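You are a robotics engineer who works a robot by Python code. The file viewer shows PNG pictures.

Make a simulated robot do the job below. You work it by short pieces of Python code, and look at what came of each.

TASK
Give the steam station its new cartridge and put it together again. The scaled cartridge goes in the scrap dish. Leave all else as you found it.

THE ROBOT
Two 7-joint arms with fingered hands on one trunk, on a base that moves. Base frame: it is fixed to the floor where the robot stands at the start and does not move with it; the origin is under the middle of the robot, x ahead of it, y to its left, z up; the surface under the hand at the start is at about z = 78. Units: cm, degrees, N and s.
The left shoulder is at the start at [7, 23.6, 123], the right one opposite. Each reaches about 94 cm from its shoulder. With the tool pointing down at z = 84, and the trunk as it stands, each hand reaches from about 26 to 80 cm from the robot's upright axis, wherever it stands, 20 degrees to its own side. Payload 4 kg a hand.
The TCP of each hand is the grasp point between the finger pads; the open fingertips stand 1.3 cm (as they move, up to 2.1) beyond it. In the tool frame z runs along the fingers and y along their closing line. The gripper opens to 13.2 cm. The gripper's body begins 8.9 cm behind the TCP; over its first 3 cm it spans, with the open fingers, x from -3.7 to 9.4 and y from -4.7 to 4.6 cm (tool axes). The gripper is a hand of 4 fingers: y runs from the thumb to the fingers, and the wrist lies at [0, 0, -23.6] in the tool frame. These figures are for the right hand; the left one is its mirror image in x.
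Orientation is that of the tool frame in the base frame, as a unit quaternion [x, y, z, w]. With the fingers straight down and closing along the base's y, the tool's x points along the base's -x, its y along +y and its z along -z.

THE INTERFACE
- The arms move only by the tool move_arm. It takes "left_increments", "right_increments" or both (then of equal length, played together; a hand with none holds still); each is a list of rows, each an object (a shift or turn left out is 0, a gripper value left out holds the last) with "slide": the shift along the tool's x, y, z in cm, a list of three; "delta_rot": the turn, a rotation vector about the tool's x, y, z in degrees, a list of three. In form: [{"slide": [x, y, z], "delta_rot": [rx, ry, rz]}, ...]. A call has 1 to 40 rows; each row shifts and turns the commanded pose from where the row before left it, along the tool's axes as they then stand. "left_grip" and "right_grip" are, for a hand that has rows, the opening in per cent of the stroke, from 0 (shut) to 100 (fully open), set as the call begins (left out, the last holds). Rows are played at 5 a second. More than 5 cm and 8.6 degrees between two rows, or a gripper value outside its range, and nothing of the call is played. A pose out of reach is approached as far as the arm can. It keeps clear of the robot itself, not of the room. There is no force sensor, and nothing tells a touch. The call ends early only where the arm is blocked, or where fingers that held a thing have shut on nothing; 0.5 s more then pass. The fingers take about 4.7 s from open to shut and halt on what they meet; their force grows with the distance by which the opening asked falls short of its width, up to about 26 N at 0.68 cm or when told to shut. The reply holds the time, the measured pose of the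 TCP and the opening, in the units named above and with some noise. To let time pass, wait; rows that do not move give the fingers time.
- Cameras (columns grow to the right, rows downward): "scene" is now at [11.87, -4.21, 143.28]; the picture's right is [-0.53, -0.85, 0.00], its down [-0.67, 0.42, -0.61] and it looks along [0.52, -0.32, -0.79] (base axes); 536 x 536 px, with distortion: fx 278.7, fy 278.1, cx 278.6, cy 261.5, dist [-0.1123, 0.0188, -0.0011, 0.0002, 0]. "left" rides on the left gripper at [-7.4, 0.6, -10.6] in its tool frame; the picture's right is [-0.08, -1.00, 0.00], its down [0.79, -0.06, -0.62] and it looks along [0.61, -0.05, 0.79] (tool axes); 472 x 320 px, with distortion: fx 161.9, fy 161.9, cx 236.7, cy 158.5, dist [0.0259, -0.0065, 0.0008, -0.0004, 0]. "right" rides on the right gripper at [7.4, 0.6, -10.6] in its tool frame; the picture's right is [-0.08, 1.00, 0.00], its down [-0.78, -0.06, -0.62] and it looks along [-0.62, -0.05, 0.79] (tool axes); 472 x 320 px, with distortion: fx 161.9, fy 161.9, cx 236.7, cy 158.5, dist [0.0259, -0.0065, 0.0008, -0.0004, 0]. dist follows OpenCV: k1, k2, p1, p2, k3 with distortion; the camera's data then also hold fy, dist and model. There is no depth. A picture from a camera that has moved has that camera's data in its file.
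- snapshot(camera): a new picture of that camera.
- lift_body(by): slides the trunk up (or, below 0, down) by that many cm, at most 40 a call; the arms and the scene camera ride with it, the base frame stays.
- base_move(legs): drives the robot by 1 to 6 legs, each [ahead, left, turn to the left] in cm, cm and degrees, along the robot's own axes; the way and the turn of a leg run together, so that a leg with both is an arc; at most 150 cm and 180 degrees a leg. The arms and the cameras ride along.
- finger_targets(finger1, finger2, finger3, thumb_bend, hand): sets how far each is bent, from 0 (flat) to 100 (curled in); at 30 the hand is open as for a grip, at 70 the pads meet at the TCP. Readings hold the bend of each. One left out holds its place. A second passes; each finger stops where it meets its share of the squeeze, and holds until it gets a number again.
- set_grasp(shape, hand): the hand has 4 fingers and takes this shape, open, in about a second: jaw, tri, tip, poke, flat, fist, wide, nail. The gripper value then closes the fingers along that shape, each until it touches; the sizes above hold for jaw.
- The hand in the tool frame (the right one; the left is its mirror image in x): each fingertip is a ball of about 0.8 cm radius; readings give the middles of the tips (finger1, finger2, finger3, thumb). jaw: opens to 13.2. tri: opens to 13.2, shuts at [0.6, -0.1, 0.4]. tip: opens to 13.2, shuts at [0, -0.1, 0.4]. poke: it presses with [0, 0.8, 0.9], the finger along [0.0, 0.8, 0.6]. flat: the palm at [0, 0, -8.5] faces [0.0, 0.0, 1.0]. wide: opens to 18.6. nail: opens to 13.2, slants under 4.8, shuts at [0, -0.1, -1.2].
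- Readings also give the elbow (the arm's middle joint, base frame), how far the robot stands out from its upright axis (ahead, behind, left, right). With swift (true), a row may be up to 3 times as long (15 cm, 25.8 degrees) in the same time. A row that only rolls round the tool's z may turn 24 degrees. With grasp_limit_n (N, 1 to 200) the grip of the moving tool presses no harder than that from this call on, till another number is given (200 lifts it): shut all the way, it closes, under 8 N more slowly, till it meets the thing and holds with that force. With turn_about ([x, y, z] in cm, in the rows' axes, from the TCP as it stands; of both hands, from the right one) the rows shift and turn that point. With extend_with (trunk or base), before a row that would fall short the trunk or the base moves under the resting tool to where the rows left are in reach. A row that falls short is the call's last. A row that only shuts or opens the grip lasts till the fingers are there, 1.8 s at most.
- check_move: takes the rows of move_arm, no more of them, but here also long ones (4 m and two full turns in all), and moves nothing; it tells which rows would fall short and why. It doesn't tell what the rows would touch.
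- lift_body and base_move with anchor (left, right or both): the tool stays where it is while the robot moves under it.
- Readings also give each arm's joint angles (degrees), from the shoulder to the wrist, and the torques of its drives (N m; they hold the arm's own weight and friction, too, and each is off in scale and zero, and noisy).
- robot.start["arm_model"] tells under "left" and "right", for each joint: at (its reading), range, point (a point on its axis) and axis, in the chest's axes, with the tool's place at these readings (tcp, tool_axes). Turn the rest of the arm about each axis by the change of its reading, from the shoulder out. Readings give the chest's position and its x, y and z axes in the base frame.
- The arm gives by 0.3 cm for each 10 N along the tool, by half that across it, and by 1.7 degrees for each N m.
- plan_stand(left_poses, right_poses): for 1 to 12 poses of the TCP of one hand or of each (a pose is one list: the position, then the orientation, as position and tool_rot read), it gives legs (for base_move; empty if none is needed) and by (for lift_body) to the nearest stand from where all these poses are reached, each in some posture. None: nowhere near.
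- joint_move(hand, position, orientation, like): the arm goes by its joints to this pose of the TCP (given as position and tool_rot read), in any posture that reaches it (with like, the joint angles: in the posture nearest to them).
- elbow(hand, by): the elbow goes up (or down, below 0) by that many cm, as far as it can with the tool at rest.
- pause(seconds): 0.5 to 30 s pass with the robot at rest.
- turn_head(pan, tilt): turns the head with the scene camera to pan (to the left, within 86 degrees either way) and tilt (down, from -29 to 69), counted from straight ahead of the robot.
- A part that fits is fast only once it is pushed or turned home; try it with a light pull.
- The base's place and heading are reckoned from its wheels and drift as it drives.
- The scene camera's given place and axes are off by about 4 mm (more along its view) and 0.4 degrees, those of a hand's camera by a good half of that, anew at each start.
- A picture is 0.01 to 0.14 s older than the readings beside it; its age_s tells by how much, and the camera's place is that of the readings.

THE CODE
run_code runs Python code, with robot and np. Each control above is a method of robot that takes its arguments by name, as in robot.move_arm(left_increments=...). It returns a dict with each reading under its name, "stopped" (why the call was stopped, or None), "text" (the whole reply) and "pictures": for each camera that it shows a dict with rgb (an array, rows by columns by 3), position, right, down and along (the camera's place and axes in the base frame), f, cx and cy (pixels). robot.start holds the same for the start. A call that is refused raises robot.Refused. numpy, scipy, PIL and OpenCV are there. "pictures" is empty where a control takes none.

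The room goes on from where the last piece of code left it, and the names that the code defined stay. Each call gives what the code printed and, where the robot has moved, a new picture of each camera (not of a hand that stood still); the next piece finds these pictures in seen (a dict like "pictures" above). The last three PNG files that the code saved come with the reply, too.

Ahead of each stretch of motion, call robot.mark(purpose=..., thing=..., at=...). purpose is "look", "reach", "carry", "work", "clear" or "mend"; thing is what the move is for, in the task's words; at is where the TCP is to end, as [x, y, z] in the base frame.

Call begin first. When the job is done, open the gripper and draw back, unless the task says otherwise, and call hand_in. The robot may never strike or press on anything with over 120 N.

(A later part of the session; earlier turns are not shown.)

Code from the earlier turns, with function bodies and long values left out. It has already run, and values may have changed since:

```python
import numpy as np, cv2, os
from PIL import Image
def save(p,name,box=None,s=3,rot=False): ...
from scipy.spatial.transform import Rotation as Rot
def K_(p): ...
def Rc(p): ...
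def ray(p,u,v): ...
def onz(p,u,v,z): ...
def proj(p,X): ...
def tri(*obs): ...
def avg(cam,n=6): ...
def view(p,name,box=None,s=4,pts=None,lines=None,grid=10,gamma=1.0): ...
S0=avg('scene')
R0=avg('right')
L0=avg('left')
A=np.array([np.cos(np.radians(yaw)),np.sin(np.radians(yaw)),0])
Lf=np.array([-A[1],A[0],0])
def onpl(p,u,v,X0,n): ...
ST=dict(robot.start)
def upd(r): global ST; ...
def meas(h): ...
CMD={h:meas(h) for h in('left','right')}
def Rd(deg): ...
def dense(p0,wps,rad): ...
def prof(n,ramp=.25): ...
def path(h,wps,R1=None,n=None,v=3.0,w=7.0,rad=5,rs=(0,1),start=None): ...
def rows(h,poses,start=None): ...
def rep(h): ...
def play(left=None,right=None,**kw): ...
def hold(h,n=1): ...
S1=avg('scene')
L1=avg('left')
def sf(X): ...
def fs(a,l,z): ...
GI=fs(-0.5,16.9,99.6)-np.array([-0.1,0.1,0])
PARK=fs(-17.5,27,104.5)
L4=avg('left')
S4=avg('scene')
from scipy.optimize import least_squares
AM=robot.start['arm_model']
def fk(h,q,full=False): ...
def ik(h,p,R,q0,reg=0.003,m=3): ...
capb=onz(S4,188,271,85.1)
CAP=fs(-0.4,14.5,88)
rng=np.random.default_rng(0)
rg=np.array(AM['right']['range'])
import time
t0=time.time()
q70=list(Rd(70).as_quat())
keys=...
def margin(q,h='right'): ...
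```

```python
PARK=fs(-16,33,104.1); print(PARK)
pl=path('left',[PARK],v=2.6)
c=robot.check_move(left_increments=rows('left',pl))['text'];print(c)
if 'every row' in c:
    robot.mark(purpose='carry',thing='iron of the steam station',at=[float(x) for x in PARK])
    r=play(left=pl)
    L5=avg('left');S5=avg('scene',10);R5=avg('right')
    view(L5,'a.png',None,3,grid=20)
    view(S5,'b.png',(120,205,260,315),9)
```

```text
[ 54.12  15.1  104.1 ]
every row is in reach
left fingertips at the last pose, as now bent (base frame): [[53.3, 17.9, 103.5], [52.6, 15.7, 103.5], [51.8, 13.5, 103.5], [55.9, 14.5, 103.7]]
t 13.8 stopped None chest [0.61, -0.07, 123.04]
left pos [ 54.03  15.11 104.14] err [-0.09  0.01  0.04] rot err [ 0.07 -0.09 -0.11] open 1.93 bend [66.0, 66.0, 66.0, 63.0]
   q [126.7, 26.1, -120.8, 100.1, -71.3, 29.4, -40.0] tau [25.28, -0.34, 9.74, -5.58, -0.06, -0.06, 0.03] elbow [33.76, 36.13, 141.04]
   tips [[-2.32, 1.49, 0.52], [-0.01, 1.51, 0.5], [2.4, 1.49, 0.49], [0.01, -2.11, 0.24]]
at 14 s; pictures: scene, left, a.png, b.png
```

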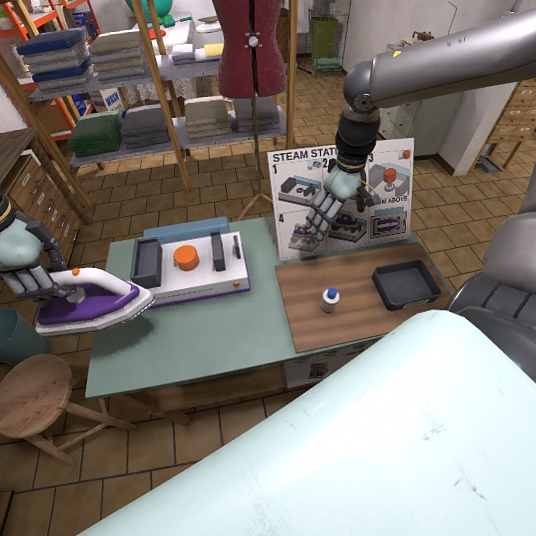

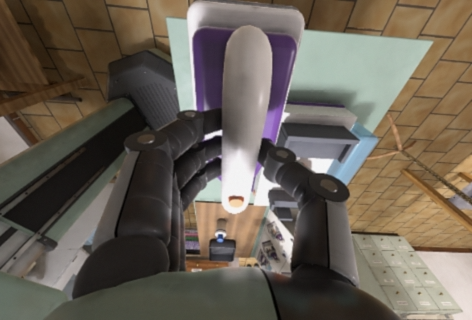

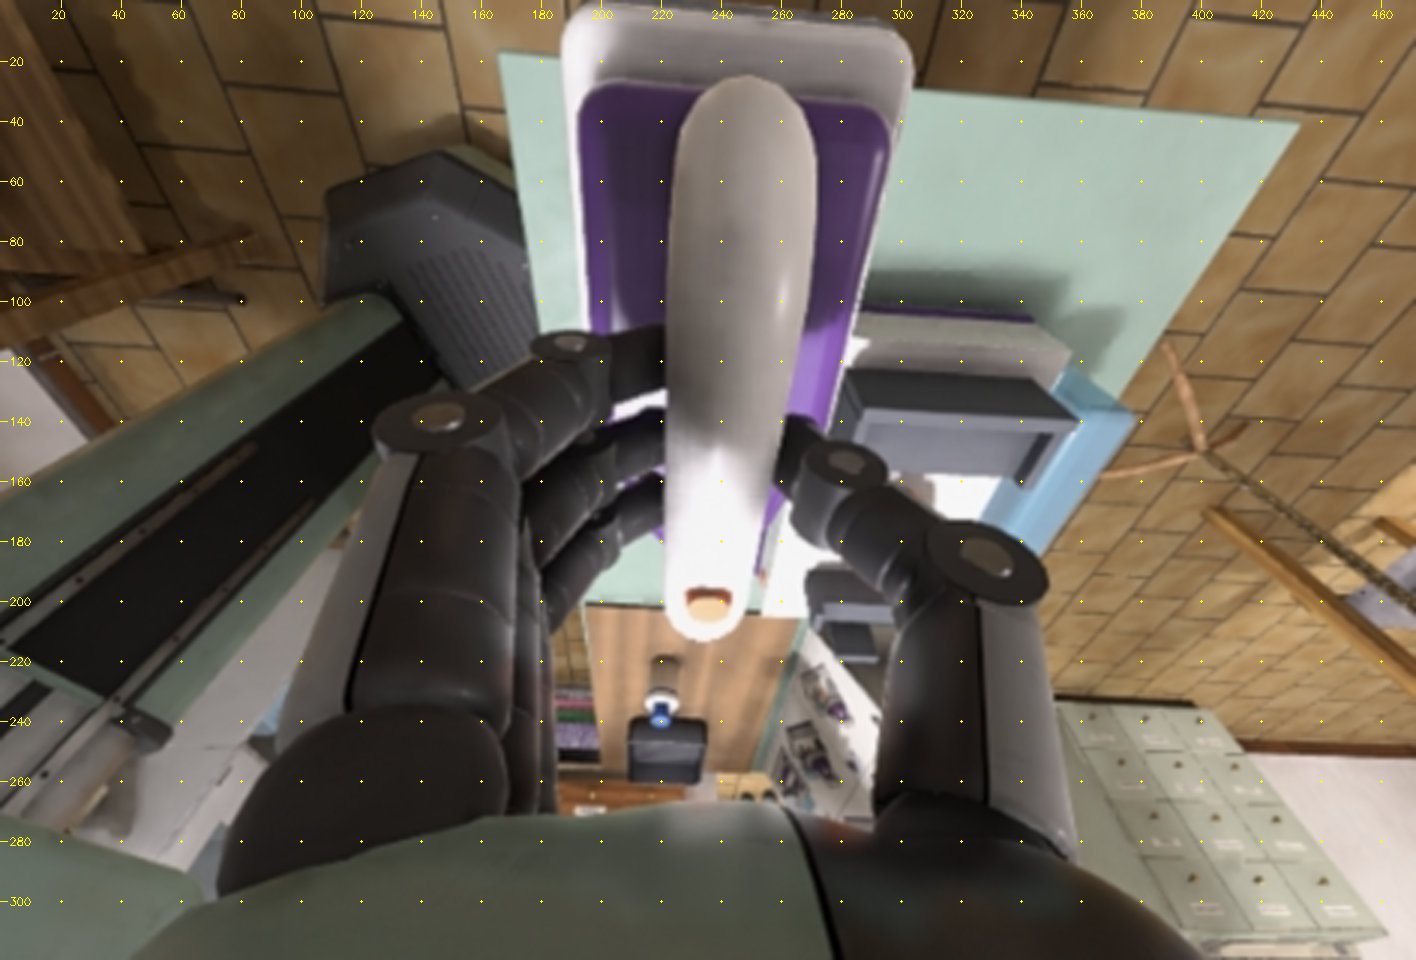

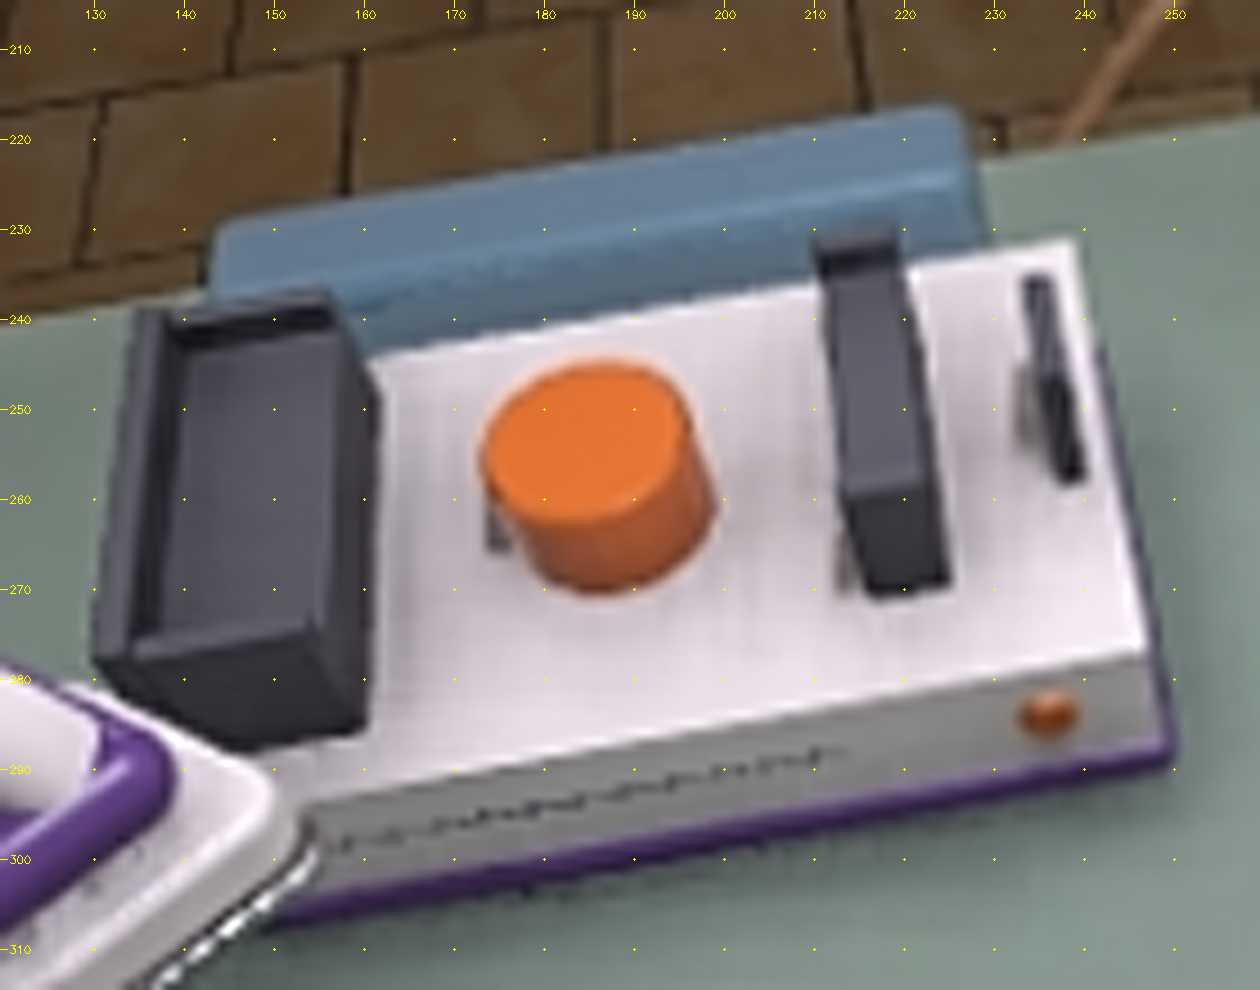

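```python
def circ(c,r,z,n=40): t=np.linspace(0,2*np.pi,n); return np.c_[c[0]+r*np.cos(t),c[1]+r*np.sin(t),np.full(n,z)]
def contour(p,box,score,thr,s=6):
    im=np.asarray(p['rgb'],np.float32)[box[1]:box[3],box[0]:box[2]]
    im=cv2.resize(im,None,fx=s,fy=s,interpolation=cv2.INTER_CUBIC)
    m=(score(im)>thr).astype(np.uint8); cs,_=cv2.findContours(m,cv2.RETR_EXTERNAL,cv2.CHAIN_APPROX_NONE)
    c=max(cs,key=cv2.contourArea)[:,0].astype(float); return (c+.5)/s-.5+np.array(box[:2])
def sil(p,c,r,z0,z1):
    uv=proj(p,np.r_[circ(c,r,z0,72),circ(c,r,z1,72)]).astype(np.float32); return cv2.convexHull(uv)
def sres(p,C,c,r,z0,z1):
    h=sil(p,c,r,z0,z1); return np.array([cv2.pointPolygonTest(h,(float(u),float(v)),True) for u,v in C])
orange=lambda im:(im[...,0]-im[...,2])
print(S5['rgb'][252,185],S5['rgb'][266,186],S5['rgb'][262,205])
Cc=contour(S5,(168,238,205,276),lambda im:np.minimum(135-im[...,2],orange(im)-35),0)[::4]
s=least_squares(lambda x:sres(S5,Cc,x[:2],x[2],85.15,x[3]),[62.45,-7.62,3,88.5],diff_step=1e-4,loss='soft_l1',f_scale=.3);print(s.x,sf([*s.x[:2],s.x[3]]),np.std(s.fun))
x=s.x;view(S5,'a.png',(160,230,215,285),16,lines=[circ(x,x[2],85.15),circ(x,x[2],x[3])])
print('rear rest',sf(onz(S5,160,285.5,85.15)),'front rest',sf(onz(S5,216,271,85.15)),sf(onz(S5,225,269.5,85.15)))
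Xr=onz(S5,160,285.5,85.15);print('lip',sf(onpl(S5,154.5,274.5,Xr,A)),sf(onpl(S5,130,278,Xr,A)))
print('tank',sf(onpl(S5,185,231,fs(8.2,0,0),A)))
bl=onz(S5,279,260.5,78.2);tl=onpl(S5,267,152,bl,Lf);print('board',sf(bl),sf(tl),sf(onz(S5,409,238.5,78.2)),'hand',sf(meas('right')[0]))
nb=np.cross(tl-bl,Lf);nb/=np.linalg.norm(nb)
hp=np.array([[x,y,z] for x in(-4,4) for y in(-8.5,8.2) for z in(1.3,-13)]+[[9.4,0,-10.6]])
q0=np.array(ST['right_joint angles']);dz=12
for tgt in([45,-26,104.],[50,-18,102.],[58,-11,99.]):
    q1,e=ik('right',np.array(tgt)-[0,0,dz],Rd(70),np.array([105,40,-125,100,-70,10,0.]));print(tgt,q1,e)
    for f in np.linspace(0,1,9):
        p,R,pts=fk('right',q0+f*(q1-q0),True);p=p+[0,0,dz];H=R.apply(hp)+p
        print('  ',p,sf(p),R.apply([0,0,1]),'elbow',pts[3]+[0,0,dz],'board gap %.1f minz %.1f'%(np.min((H-bl)@nb),H[:,2].min()))
```

```text
[229.4 115.7  52.2] [147.4  78.1  50.3] [189.9 180.2 185.9]
[62.51 -7.48  2.97 88.67] [-0.39 14.65 88.67] 0.252477826020991
rear rest [-6.55 21.84 85.15] front rest [-4.96  7.49 85.15] [-4.96  5.16 85.15]
lip [-6.55 21.57 89.91] [-6.55 27.39 90.13]
tank [ 8.2  14.61 88.2 ]
board [  0.28 -10.26  78.2 ] [ 15.24 -10.26 104.75] [  0.32 -53.27  78.2 ] hand [ -3.45 -24.22  95.32]
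[45, -26, 104.0] [ 114.75   50.4  -121.56  120.75  -71.81    7.24   -2.78] 0.001021705216922451
   [ 46.07 -42.87 107.71] [ -3.74 -24.23 107.71] [ 0.  0. -1.] elbow [ 21.17 -50.91 151.45] board gap 11.5 minz 106.4
   [ 42.27 -48.58 107.83] [ -5.35 -30.89 107.83] [ 0.05  0.05 -1.  ] elbow [ 14.04 -54.47 149.51] board gap 13.5 minz 105.9
   [ 39.38 -48.63 105.05] [ -8.05 -31.93 105.05] [ 0.09  0.16 -0.98] elbow [  9.46 -56.9  144.72] board gap 14.1 minz 102.0
   [ 38.77 -44.01 101.59] [-10.21 -27.79 101.59] [ 0.1   0.3  -0.95] elbow [  8.42 -58.11 138.8 ] board gap 13.4 minz 97.4
   [ 39.81 -36.7   99.43] [-11.72 -20.56  99.43] [ 0.07  0.41 -0.91] elbow [ 10.92 -58.11 133.72] board gap 12.5 minz 94.3
   [ 41.14 -29.19  99.08] [-13.05 -13.06  99.08] [ 0.01  0.46 -0.89] elbow [ 16.02 -56.98 131.16] board gap 12.7 minz 93.6
   [ 42.04 -23.91  99.88] [-14.01  -7.79  99.88] [-0.05  0.41 -0.91] elbow [ 22.07 -54.87 132.07] board gap 13.7 minz 94.9
   [ 43.03 -22.62 101.29] [-13.52  -6.23 101.29] [-0.06  0.25 -0.97] elbow [ 27.23 -51.99 136.52] board gap 14.5 minz 97.7
   [ 45. -26. 104.] [-10.51  -8.74 104.  ] [-0. -0. -1.] elbow [ 29.89 -48.51 143.7 ] board gap 14.0 minz 102.7
[50, -18, 102.0] [ 108.44   34.57 -118.67  108.54  -68.28    8.72    1.85] 0.0003737255206464874
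   [ 46.07 -42.87 107.71] [ -3.74 -24.23 107.71] [ 0.  0. -1.] elbow [ 21.17 -50.91 151.45] board gap 11.5 minz 106.4
   [ 42.69 -48.59 107.  ] [ -4.96 -30.76 107.  ] [ 0.06  0.08 -0.99] elbow [ 13.97 -54.98 148.38] board gap 12.8 minz 104.7
   [ 40.44 -47.99 103.22] [ -7.27 -30.96 103.22] [ 0.11  0.22 -0.97] elbow [  9.85 -57.46 142.36] board gap 12.7 minz 99.7
   [ 40.71 -42.04  99.09] [ -9.06 -25.28  99.09] [ 0.11  0.38 -0.92] elbow [  9.84 -58.23 135.43] board gap 11.3 minz 94.3
   [ 42.55 -32.96  96.83] [-10.43 -16.12  96.83] [ 0.07  0.51 -0.86] elbow [ 13.78 -57.31 129.86] board gap 10.2 minz 91.0
   [ 44.27 -23.65  96.76] [-12.    -6.78  96.76] [-0.02  0.55 -0.83] elbow [ 20.39 -54.85 127.48] board gap 10.6 minz 90.5
   [ 45.26 -16.94  97.79] [-13.37  -0.14  97.79] [-0.1   0.48 -0.87] elbow [ 27.67 -51.09 129.19] board gap 12.1 minz 92.0
   [ 46.62 -14.83  99.16] [-12.8    2.31  99.16] [-0.11  0.29 -0.95] elbow [ 33.54 -46.34 134.8 ] board gap 12.7 minz 95.1
   [ 50. -18. 102.] [ -8.55   0.49 102.  ] [-0.  0. -1.] elbow [ 36.32 -40.9  143.17] board gap 11.3 minz 100.7
[58, -11, 99.0] [ 102.21   17.54 -119.32   84.07  -65.58   14.08   -3.4 ] 0.0014962310590662953
   [ 46.07 -42.87 107.71] [ -3.74 -24.23 107.71] [ 0.  0. -1.] elbow [ 21.17 -50.91 151.45] board gap 11.5 minz 106.4
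   [ 43.21 -49.55 106.13] [ -4.14 -31.48 106.13] [ 0.08  0.11 -0.99] elbow [ 13.83 -55.5  147.15] board gap 11.8 minz 103.6
   [ 41.35 -49.13 100.87] [ -6.03 -31.72 100.87] [ 0.12  0.28 -0.95] elbow [ 10.1  -57.9  139.74] board gap 10.7 minz 96.9
   [ 42.29 -42.31  95.23] [ -7.48 -24.99  95.23] [ 0.12  0.46 -0.88] elbow [ 11.05 -57.95 131.64] board gap 8.3 minz 89.9
   [ 45.01 -31.58  91.98] [ -8.59 -13.98  91.98] [ 0.06  0.59 -0.8 ] elbow [ 16.3  -55.73 125.46] board gap 6.4 minz 85.7
   [ 47.55 -20.41  91.58] [-10.03  -2.61  91.58] [-0.06  0.63 -0.77] elbow [ 24.17 -51.51 123.15] board gap 6.5 minz 84.8
   [ 49.38 -12.15  92.7 ] [-11.13   5.78  92.7 ] [-0.17  0.54 -0.83] elbow [ 32.31 -45.7  125.47] board gap 7.6 minz 86.4
   [52.17 -8.94 94.6 ] [-9.6   9.75 94.6 ] [-0.16  0.32 -0.93] elbow [ 38.37 -38.81 131.86] board gap 7.6 minz 90.0
   [ 58. -11.  99.] [-3.42  9.8  99.  ] [ 0.  0. -1.] elbow [ 40.73 -31.32 140.72] board gap 5.4 minz 97.7
at 14 s; pictures: a.png
```

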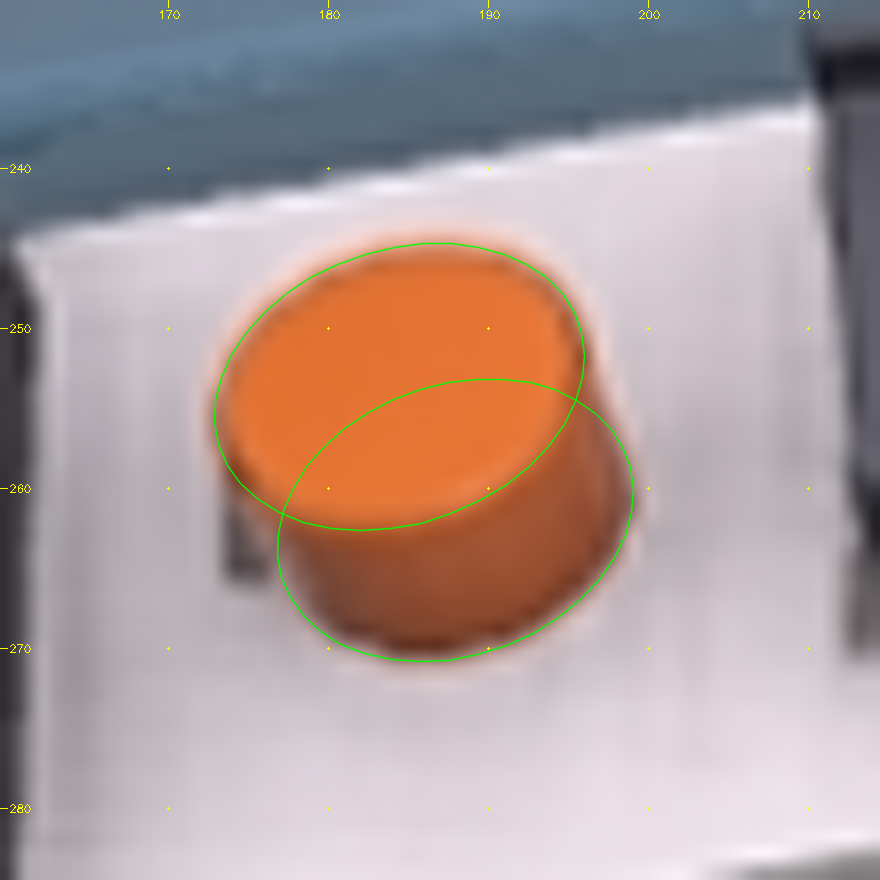

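```python
CAP=np.array([62.5,-7.5,88.67])
robot.mark(purpose='reach',thing='orange cap over the cartridge',at=[62.5,-7.5,87.5])
r=upd(robot.lift_body(by=12,anchor='left'));print(r['text'])
CMD['right']=meas('right')
S6=avg('scene',8);R6=avg('right')
view(S6,'a.png',(255,150,420,290),8,grid=None)
save(np.clip(R6['rgb'],0,255),'b.png',None,3,True)
```

```text
clock: 16.0
left_position: [53.98, 14.98, 104.01]
left_tool_rot: [-0.573, 0.82, 0.0, 0.001]
left_opening: 1.93
left_shape: jaw
left_bend: [66.0, 66.0, 66.0, 63.0]
left_fingertips: [[-2.32, 1.49, 0.52], [-0.01, 1.51, 0.5], [2.4, 1.49, 0.49], [0.01, -2.11, 0.24]]
left_joint angles: [114.8, 25.3, -125.6, 100.9, -61.8, 17.2, -37.1]
left_joint torques: [26.09, -0.45, 9.62, -4.11, -0.04, -0.11, 0.03]
left_elbow: [37.19, 35.91, 147.22]
right_position: [46.34, -43.08, 107.41]
right_tool_rot: [0.0, 1.0, 0.002, -0.001]
right_opening: 13.2
right_shape: jaw
right_bend: [30.0, 30.0, 30.0, 30.0]
right_fingertips: [[2.32, 7.35, 0.48], [0.02, 7.41, 0.55], [-2.28, 7.39, 0.5], [0.07, -7.51, 0.41]]
right_joint angles: [-32.4, 126.3, 15.4, 111.2, -58.1, 20.2, 42.3]
right_joint torques: [13.82, 11.29, 7.31, -4.09, -0.08, 0.33, 0.16]
right_elbow: [20.86, -51.25, 151.59]
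trunk travel left (down, up): [-83.0, 11.0]
robot x, y, heading: [-0.11, 0.12, 0.0]
stands out: [60.5, 28.8, 43.9, 59.5]
chest position: [0.47, -0.07, 135.11]
chest axes: [[1.0, 0.0, -0.0043], [0.0, 1.0, 0.0007], [0.0043, -0.0007, 1.0]]
head pan, tilt: [-32.1, 52.2]
at 16 s; pictures: scene, right, a.png, b.png
```

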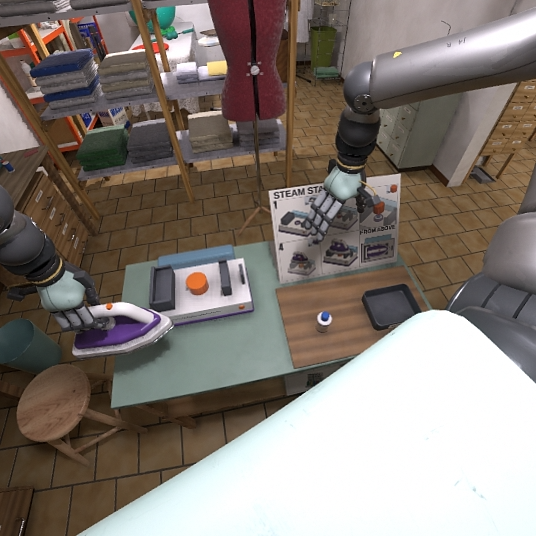

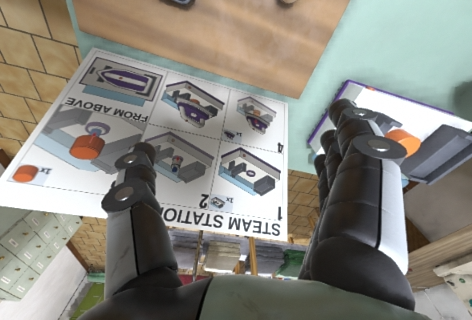

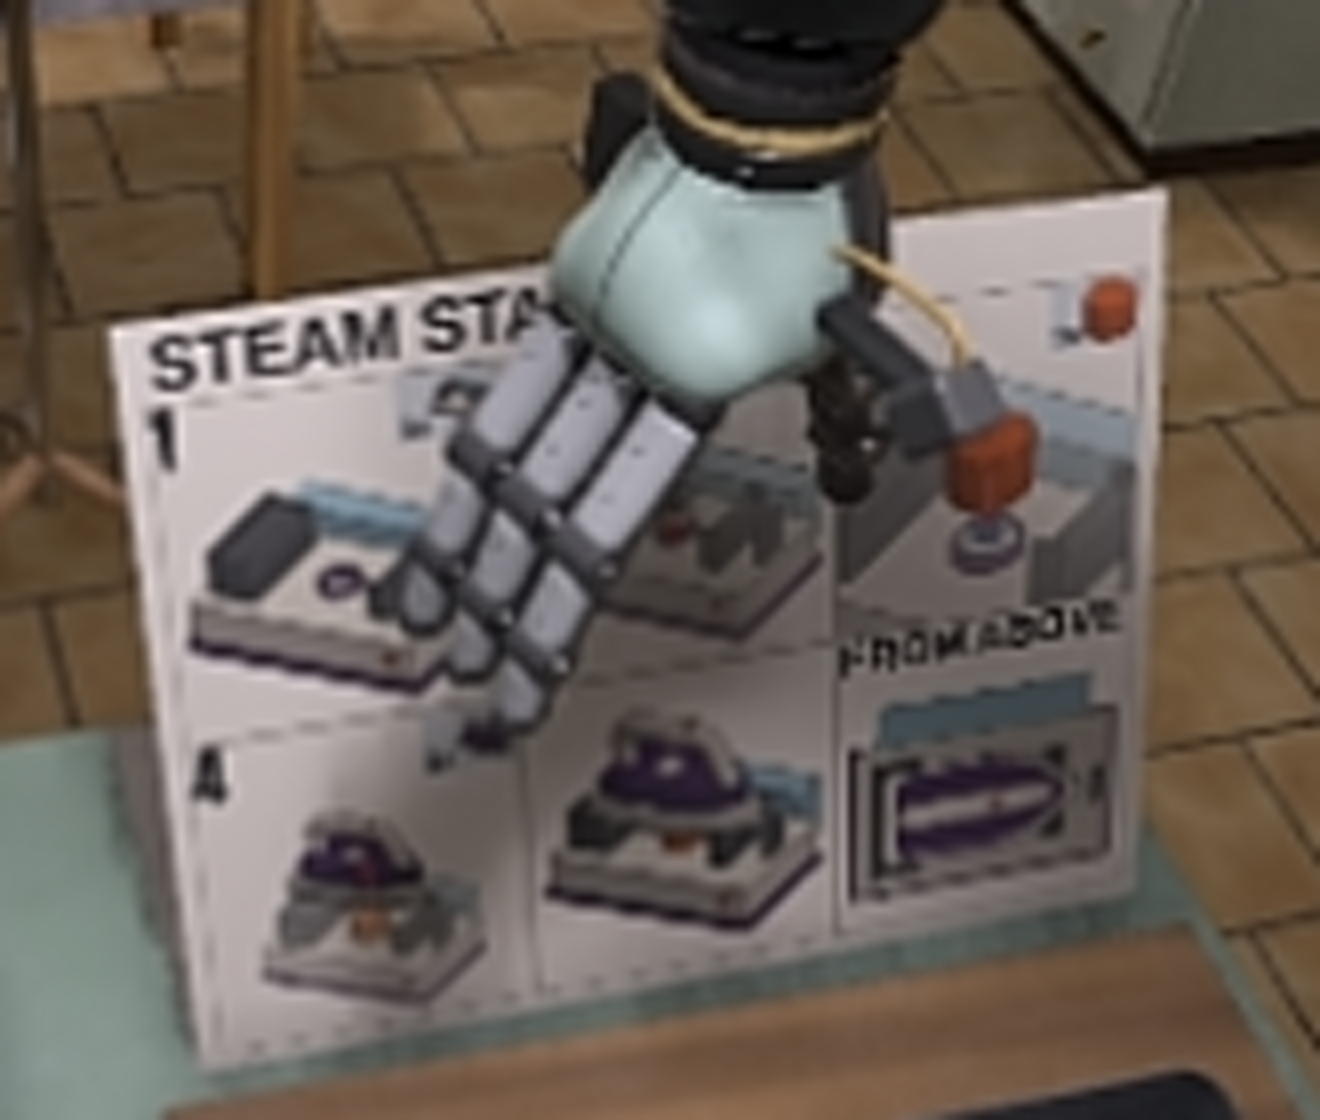

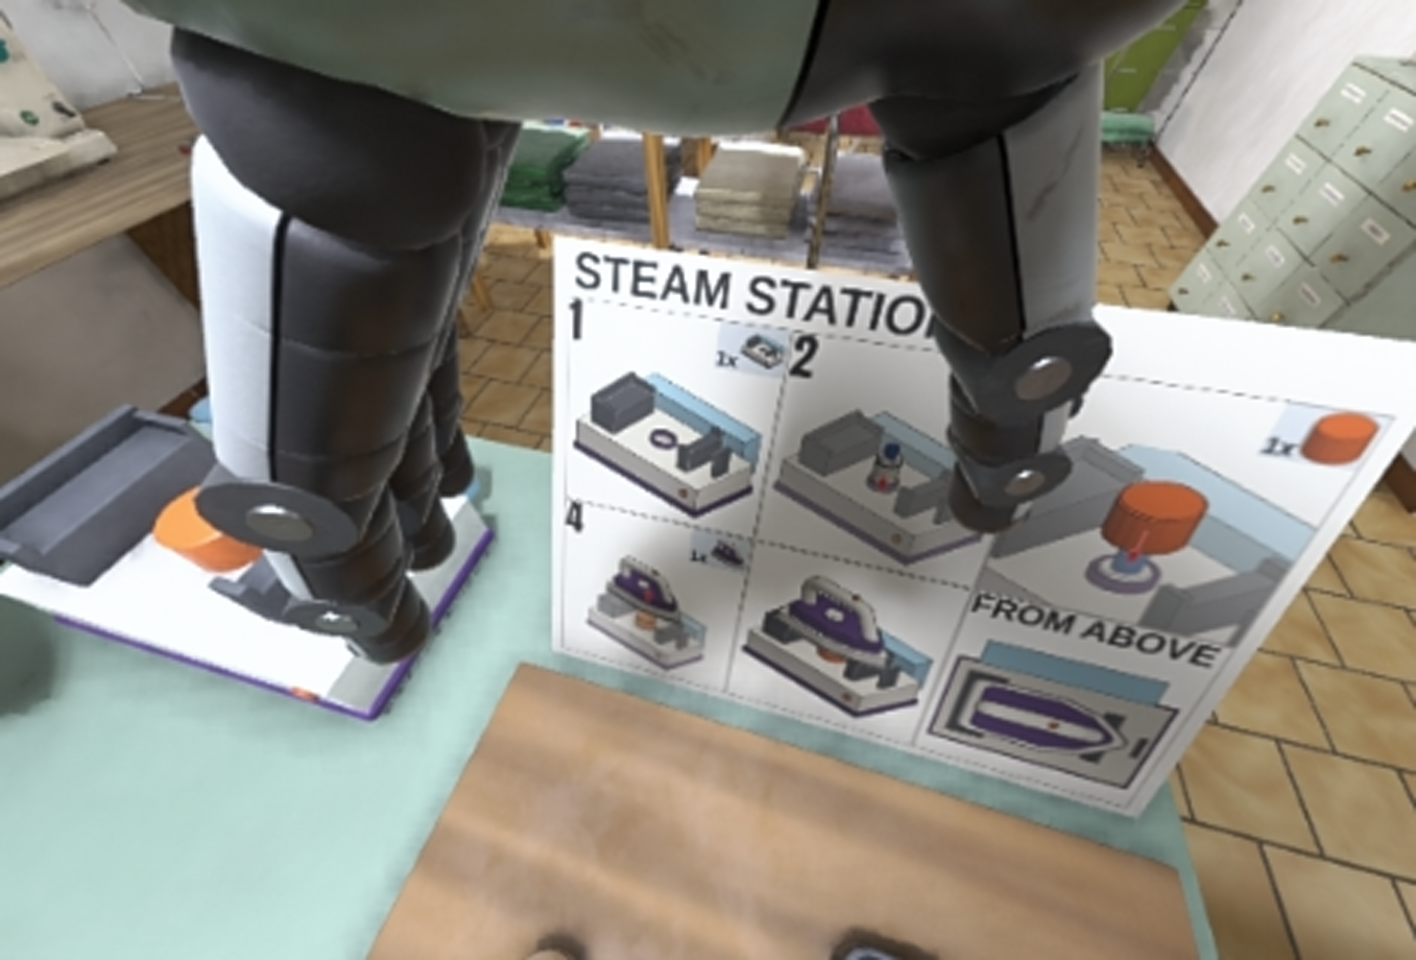

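```python
tgt=np.array([47,-23,104.])
q1,e=ik('right',tgt,Rd(70),np.array([105,40,-125,100,-70,10,0.]));print(q1,e)
q0=np.array(ST['right_joint angles'])
print([round(float((lambda p,R:(R.apply(hp)+p)[:,2].min())(*fk('right',q0+f*(q1-q0)))),1) for f in np.linspace(0,1,9)])
try:
    r=upd(robot.joint_move(hand='right',position=[float(x) for x in tgt],orientation=[float(x) for x in q70],like=[float(x) for x in q1]));print(r['text'])
    CMD['right']=(tgt,Rd(70)) if not r['stopped'] else meas('right')
except robot.Refused as ex: print('refused',ex)
```

```text
[ 112.94   44.19 -120.11  116.35  -70.61    8.57   -0.66] 0.0007275152316627595
[106.4, 105.4, 101.2, 96.4, 93.4, 92.9, 94.3, 97.4, 102.7]
clock: 22.1
left_position: [54.0, 15.27, 104.1]
left_tool_rot: [-0.573, 0.82, 0.0, 0.001]
left_opening: 1.93
left_shape: jaw
left_bend: [66.0, 66.0, 66.0, 63.0]
left_fingertips: [[-2.32, 1.49, 0.52], [-0.01, 1.51, 0.5], [2.4, 1.49, 0.49], [0.01, -2.11, 0.24]]
left_joint angles: [115.2, 25.4, -125.8, 101.1, -61.8, 17.4, -37.0]
left_joint torques: [27.01, 0.27, 10.06, -3.92, -0.08, -0.05, 0.04]
left_elbow: [37.08, 36.01, 146.89]
right_position: [47.19, -22.96, 103.86]
right_tool_rot: [-0.572, 0.82, 0.001, -0.001]
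right_opening: 13.2
right_shape: jaw
right_bend: [30.0, 30.0, 30.0, 30.0]
right_fingertips: [[2.32, 7.35, 0.48], [0.02, 7.41, 0.55], [-2.28, 7.39, 0.5], [0.07, -7.51, 0.41]]
right_joint angles: [114.6, 43.8, -121.5, 117.3, -69.7, 9.2, 0.5]
right_joint torques: [17.78, -2.46, 8.27, -2.44, -0.14, 0.3, 0.14]
right_elbow: [32.27, -45.72, 144.36]
trunk travel left (down, up): [-83.0, 11.0]
robot x, y, heading: [-0.11, 0.12, 0.0]
stands out: [60.5, 28.8, 44.0, 53.6]
chest position: [0.79, 0.02, 134.95]
chest axes: [[1.0, 0.0, -0.0048], [0.0, 1.0, 0.0001], [0.0048, -0.0001, 1.0]]
head pan, tilt: [-32.1, 52.2]
at 22 s; pictures: scene, right
```

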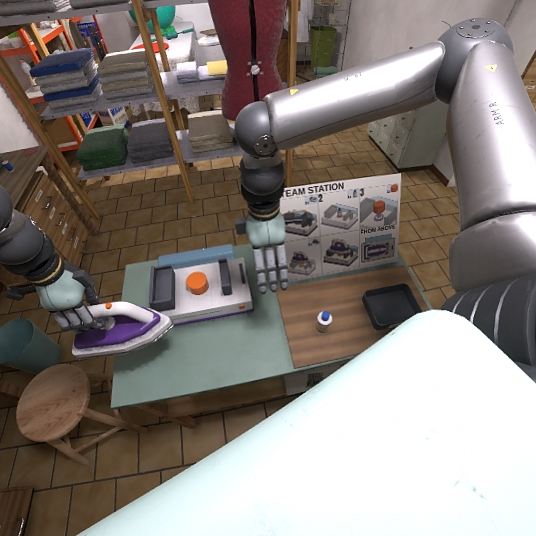

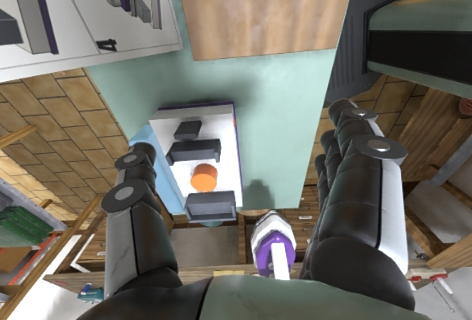

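```python
R7=avg('right');S7=avg('scene')
pr=path('right',[[62.5,-7.5,99],[62.5,-7.5,93]],rad=5)
c=robot.check_move(right_increments=rows('right',pr))['text'];print(c)
def fitcap(p,c,box=None,z0=85.15,z1=88.67,r=None,sc=None):
    uv=proj(p,np.r_[circ(c,3.8,z0-.5),circ(c,3.8,z1+.5)]);box=(*np.floor(uv.min(0)).astype(int),*np.ceil(uv.max(0)).astype(int))
    return contour(p,box,sc or (lambda im:(im[...,0]-im[...,2])/(im[...,0]+10)),.36)[::8]
if 'every row' in c:
    r=play(right=pr,right_grip=64)
    R8=avg('right');S8=avg('scene')
    x=CAP
    view(R8,'a.png',(150,60,330,220),6,lines=[circ(x,2.95,85.15),circ(x,2.95,x[2])])
    view(R7,'b.png',(140,90,260,230),7,lines=[circ(x,2.95,85.15),circ(x,2.95,x[2])])
```

```text
every row is in reach
right fingertips at the last pose, as now bent (base frame): [[54.8, -7.1, 92.5], [55.5, -5.0, 92.5], [56.3, -2.8, 92.5], [69.5, -10.1, 92.6]]
t 25.7 stopped None chest [0.7, 0.05, 134.89]
right pos [62.35 -7.61 92.92] err [-0.15 -0.11 -0.08] rot err [-0.07  0.09 -0.2 ] open 8.36 bend [45.0, 45.0, 45.0, 45.0]
   q [94.8, 6.5, -123.2, 65.0, -61.6, 17.4, -8.2] tau [24.6, 1.11, 6.98, -3.29, -0.09, 0.19, 0.11] elbow [42.0, -25.17, 136.36]
   tips [[2.26, 4.98, 0.49], [0.06, 5.02, 0.51], [-2.3, 5.05, 0.58], [-0.02, -5.12, 0.3]]
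at 26 s; pictures: scene, right, a.png, b.png
```

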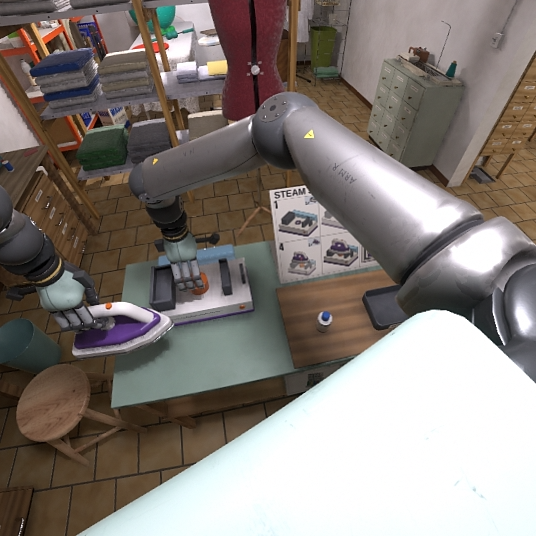

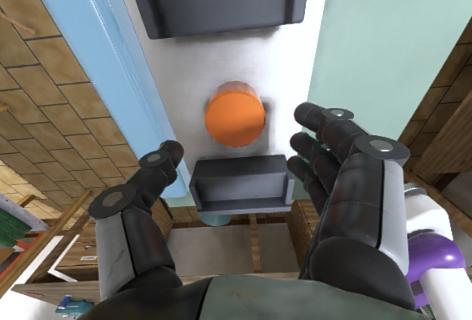

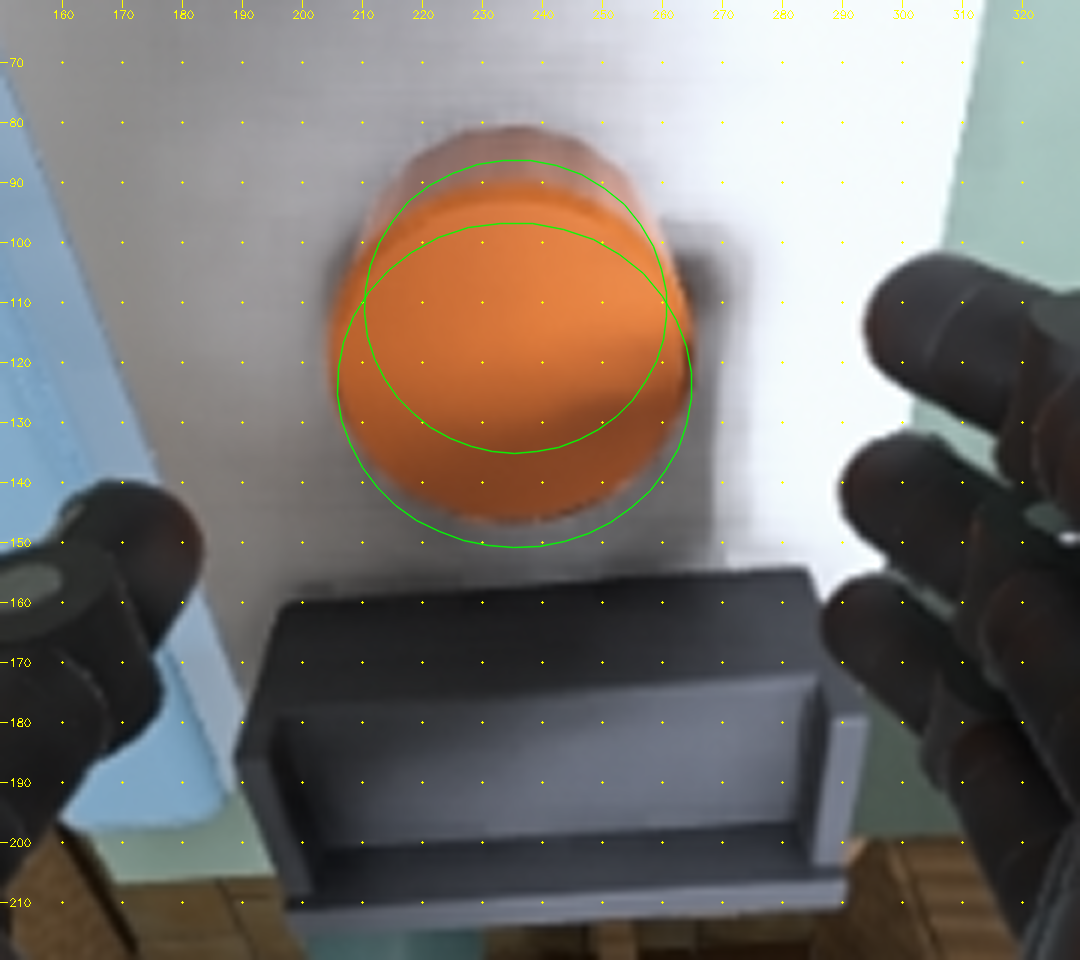

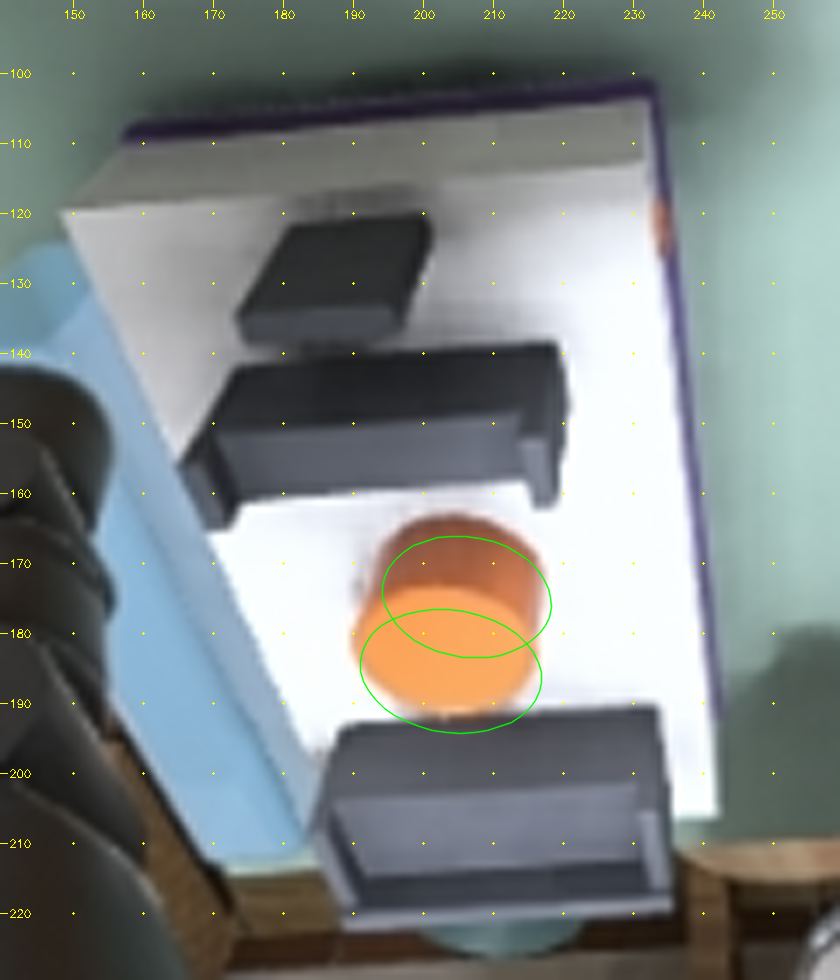

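```python
IM=dict(S0=S0,S5=S5,S6=S6,S7=S7,R0=R0,R6=R6,R7=R7,R8=R8,L0=L0,L1=L1,L5=L5,S1=S1)
OBS={
'TFR':dict(S0=(246.4,276.8),R0=(419,113.5),L0=(435,30),L1=(198.5,153),R7=(231.5,112.7),S6=None),
'TBR':dict(S0=(238.7,231.2),L1=(264,156),R7=(147.7,119.8),S6=None),
'TFL':dict(S1=(130,297.7),R7=(242,206)),
'matBL':dict(S0=(274.3,266),R0=(318.5,121),R6=(299,99),R7=(193,60),S6=None),
'matFL':dict(S0=(295.5,352.5),R7=(336,48),L5=(195,202),S6=None),
'bBL':dict(S0=(279,260.5),R0=(304,124),R6=(287,102),R7=(182,48),S6=None),
'bTL':dict(S0=(266.5,152),R6=(286.5,240.5),S6=(268.2,190.5)),
'bBR':dict(S0=(409,238.5),R0=(34,55),R6=(93,48),S6=(396.3,261)),
'rrF':dict(S5=(160.2,285.3),R7=(233.5,190.3),R8=(284,154.3)),
'rrB':dict(S5=(162.2,248.5),R7=(188,193),R8=(196.5,160.2)),
'tFL':dict(S5=(85,397),L5=(165.7,17),S6=(110,407),R7=(304,207)),
'tBL':dict(S5=(109,242),L5=(433,41),S6=(125,264)),
'new':dict(S0=(331.7,290.8),L0=(451.2,153.2),L1=(169.5,203),L5=(220,239.5),S6=(326.3,315.5)),
}
for k,o in OBS.items():
    X,e=tri(*[(IM[n],*uv) for n,uv in o.items() if uv])
    for n in o:
        if o[n] is None: o[n]=tuple(proj(IM[n],X)[0]+np.array(o['S0'])-proj(S0,X)[0])
    print(k,X,e)
def montage(keys,name,h=7,s=14):
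    rowsim=[]
    for k in keys:
        ims=[]
        for n,uv in OBS[k].items():
            M=np.array([[1/s,0,uv[0]-h],[0,1/s,uv[1]-h]])
            t=cv2.warpAffine(IM[n]['rgb'].astype(np.float32),M,(2*h*s,2*h*s),flags=cv2.INTER_CUBIC|cv2.WARP_INVERSE_MAP)
            t=np.clip(t,0,255).astype(np.uint8).copy();cv2.circle(t,(h*s,h*s),2,(255,0,0),-1);cv2.putText(t,f'{k} {n} {uv[0]:.1f},{uv[1]:.1f}',(2,12),0,.4,(255,0,255),1);t[:,-1]=0;t[-1]=0;ims.append(t)
        ims+=[np.zeros_like(ims[0])]*(6-len(ims));rowsim.append(np.hstack(ims))
    Image.fromarray(np.vstack(rowsim)).save(name)
ks=list(OBS);montage(ks[:7],'a.png');montage(ks[7:],'b.png')
p,R=meas('right');view(R8,'c.png',(140,90,340,200),7,pts=R.apply(ST['right_fingertips'])+p)
```

```text
TFR [ 49.89 -18.89  84.81] [0.39, 0.2, 0.02, 0.15, 0.34]
TBR [ 65.37 -24.39  84.73] [0.24, 0.21, 0.22]
TFL [60.21  9.16 84.14] [0.23, 0.23]
matBL [ 52.94 -28.86  78.89] [0.26, 0.24, 0.35, 0.51]
matFL [ 28.84 -19.85  78.57] [0.21, 0.17, 0.07]
bBL [ 53.73 -31.24  78.55] [0.6, 0.46, 0.42, 0.52]
bTL [ 68.45 -36.08 104.59] [0.32, 0.44, 0.12]
bBR [ 39.63 -70.55  79.12] [0.21, 0.12, 0.12, 0.21]
rrF [59.06  1.12 84.81] [0.39, 0.29, 0.22]
rrB [71.25 -2.98 84.41] [0.27, 0.16, 0.17]
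tFL [44.2  27.15 78.17] [0.42, 0.73, 0.6, 1.55]
tBL [88.85 11.37 79.43] [0.07, 0.33, 0.31]
new [ 34.32 -33.36  86.52] [0.32, 0.19, 0.29, 0.23, 0.21]
at 26 s; pictures: a.png, b.png, c.png
```

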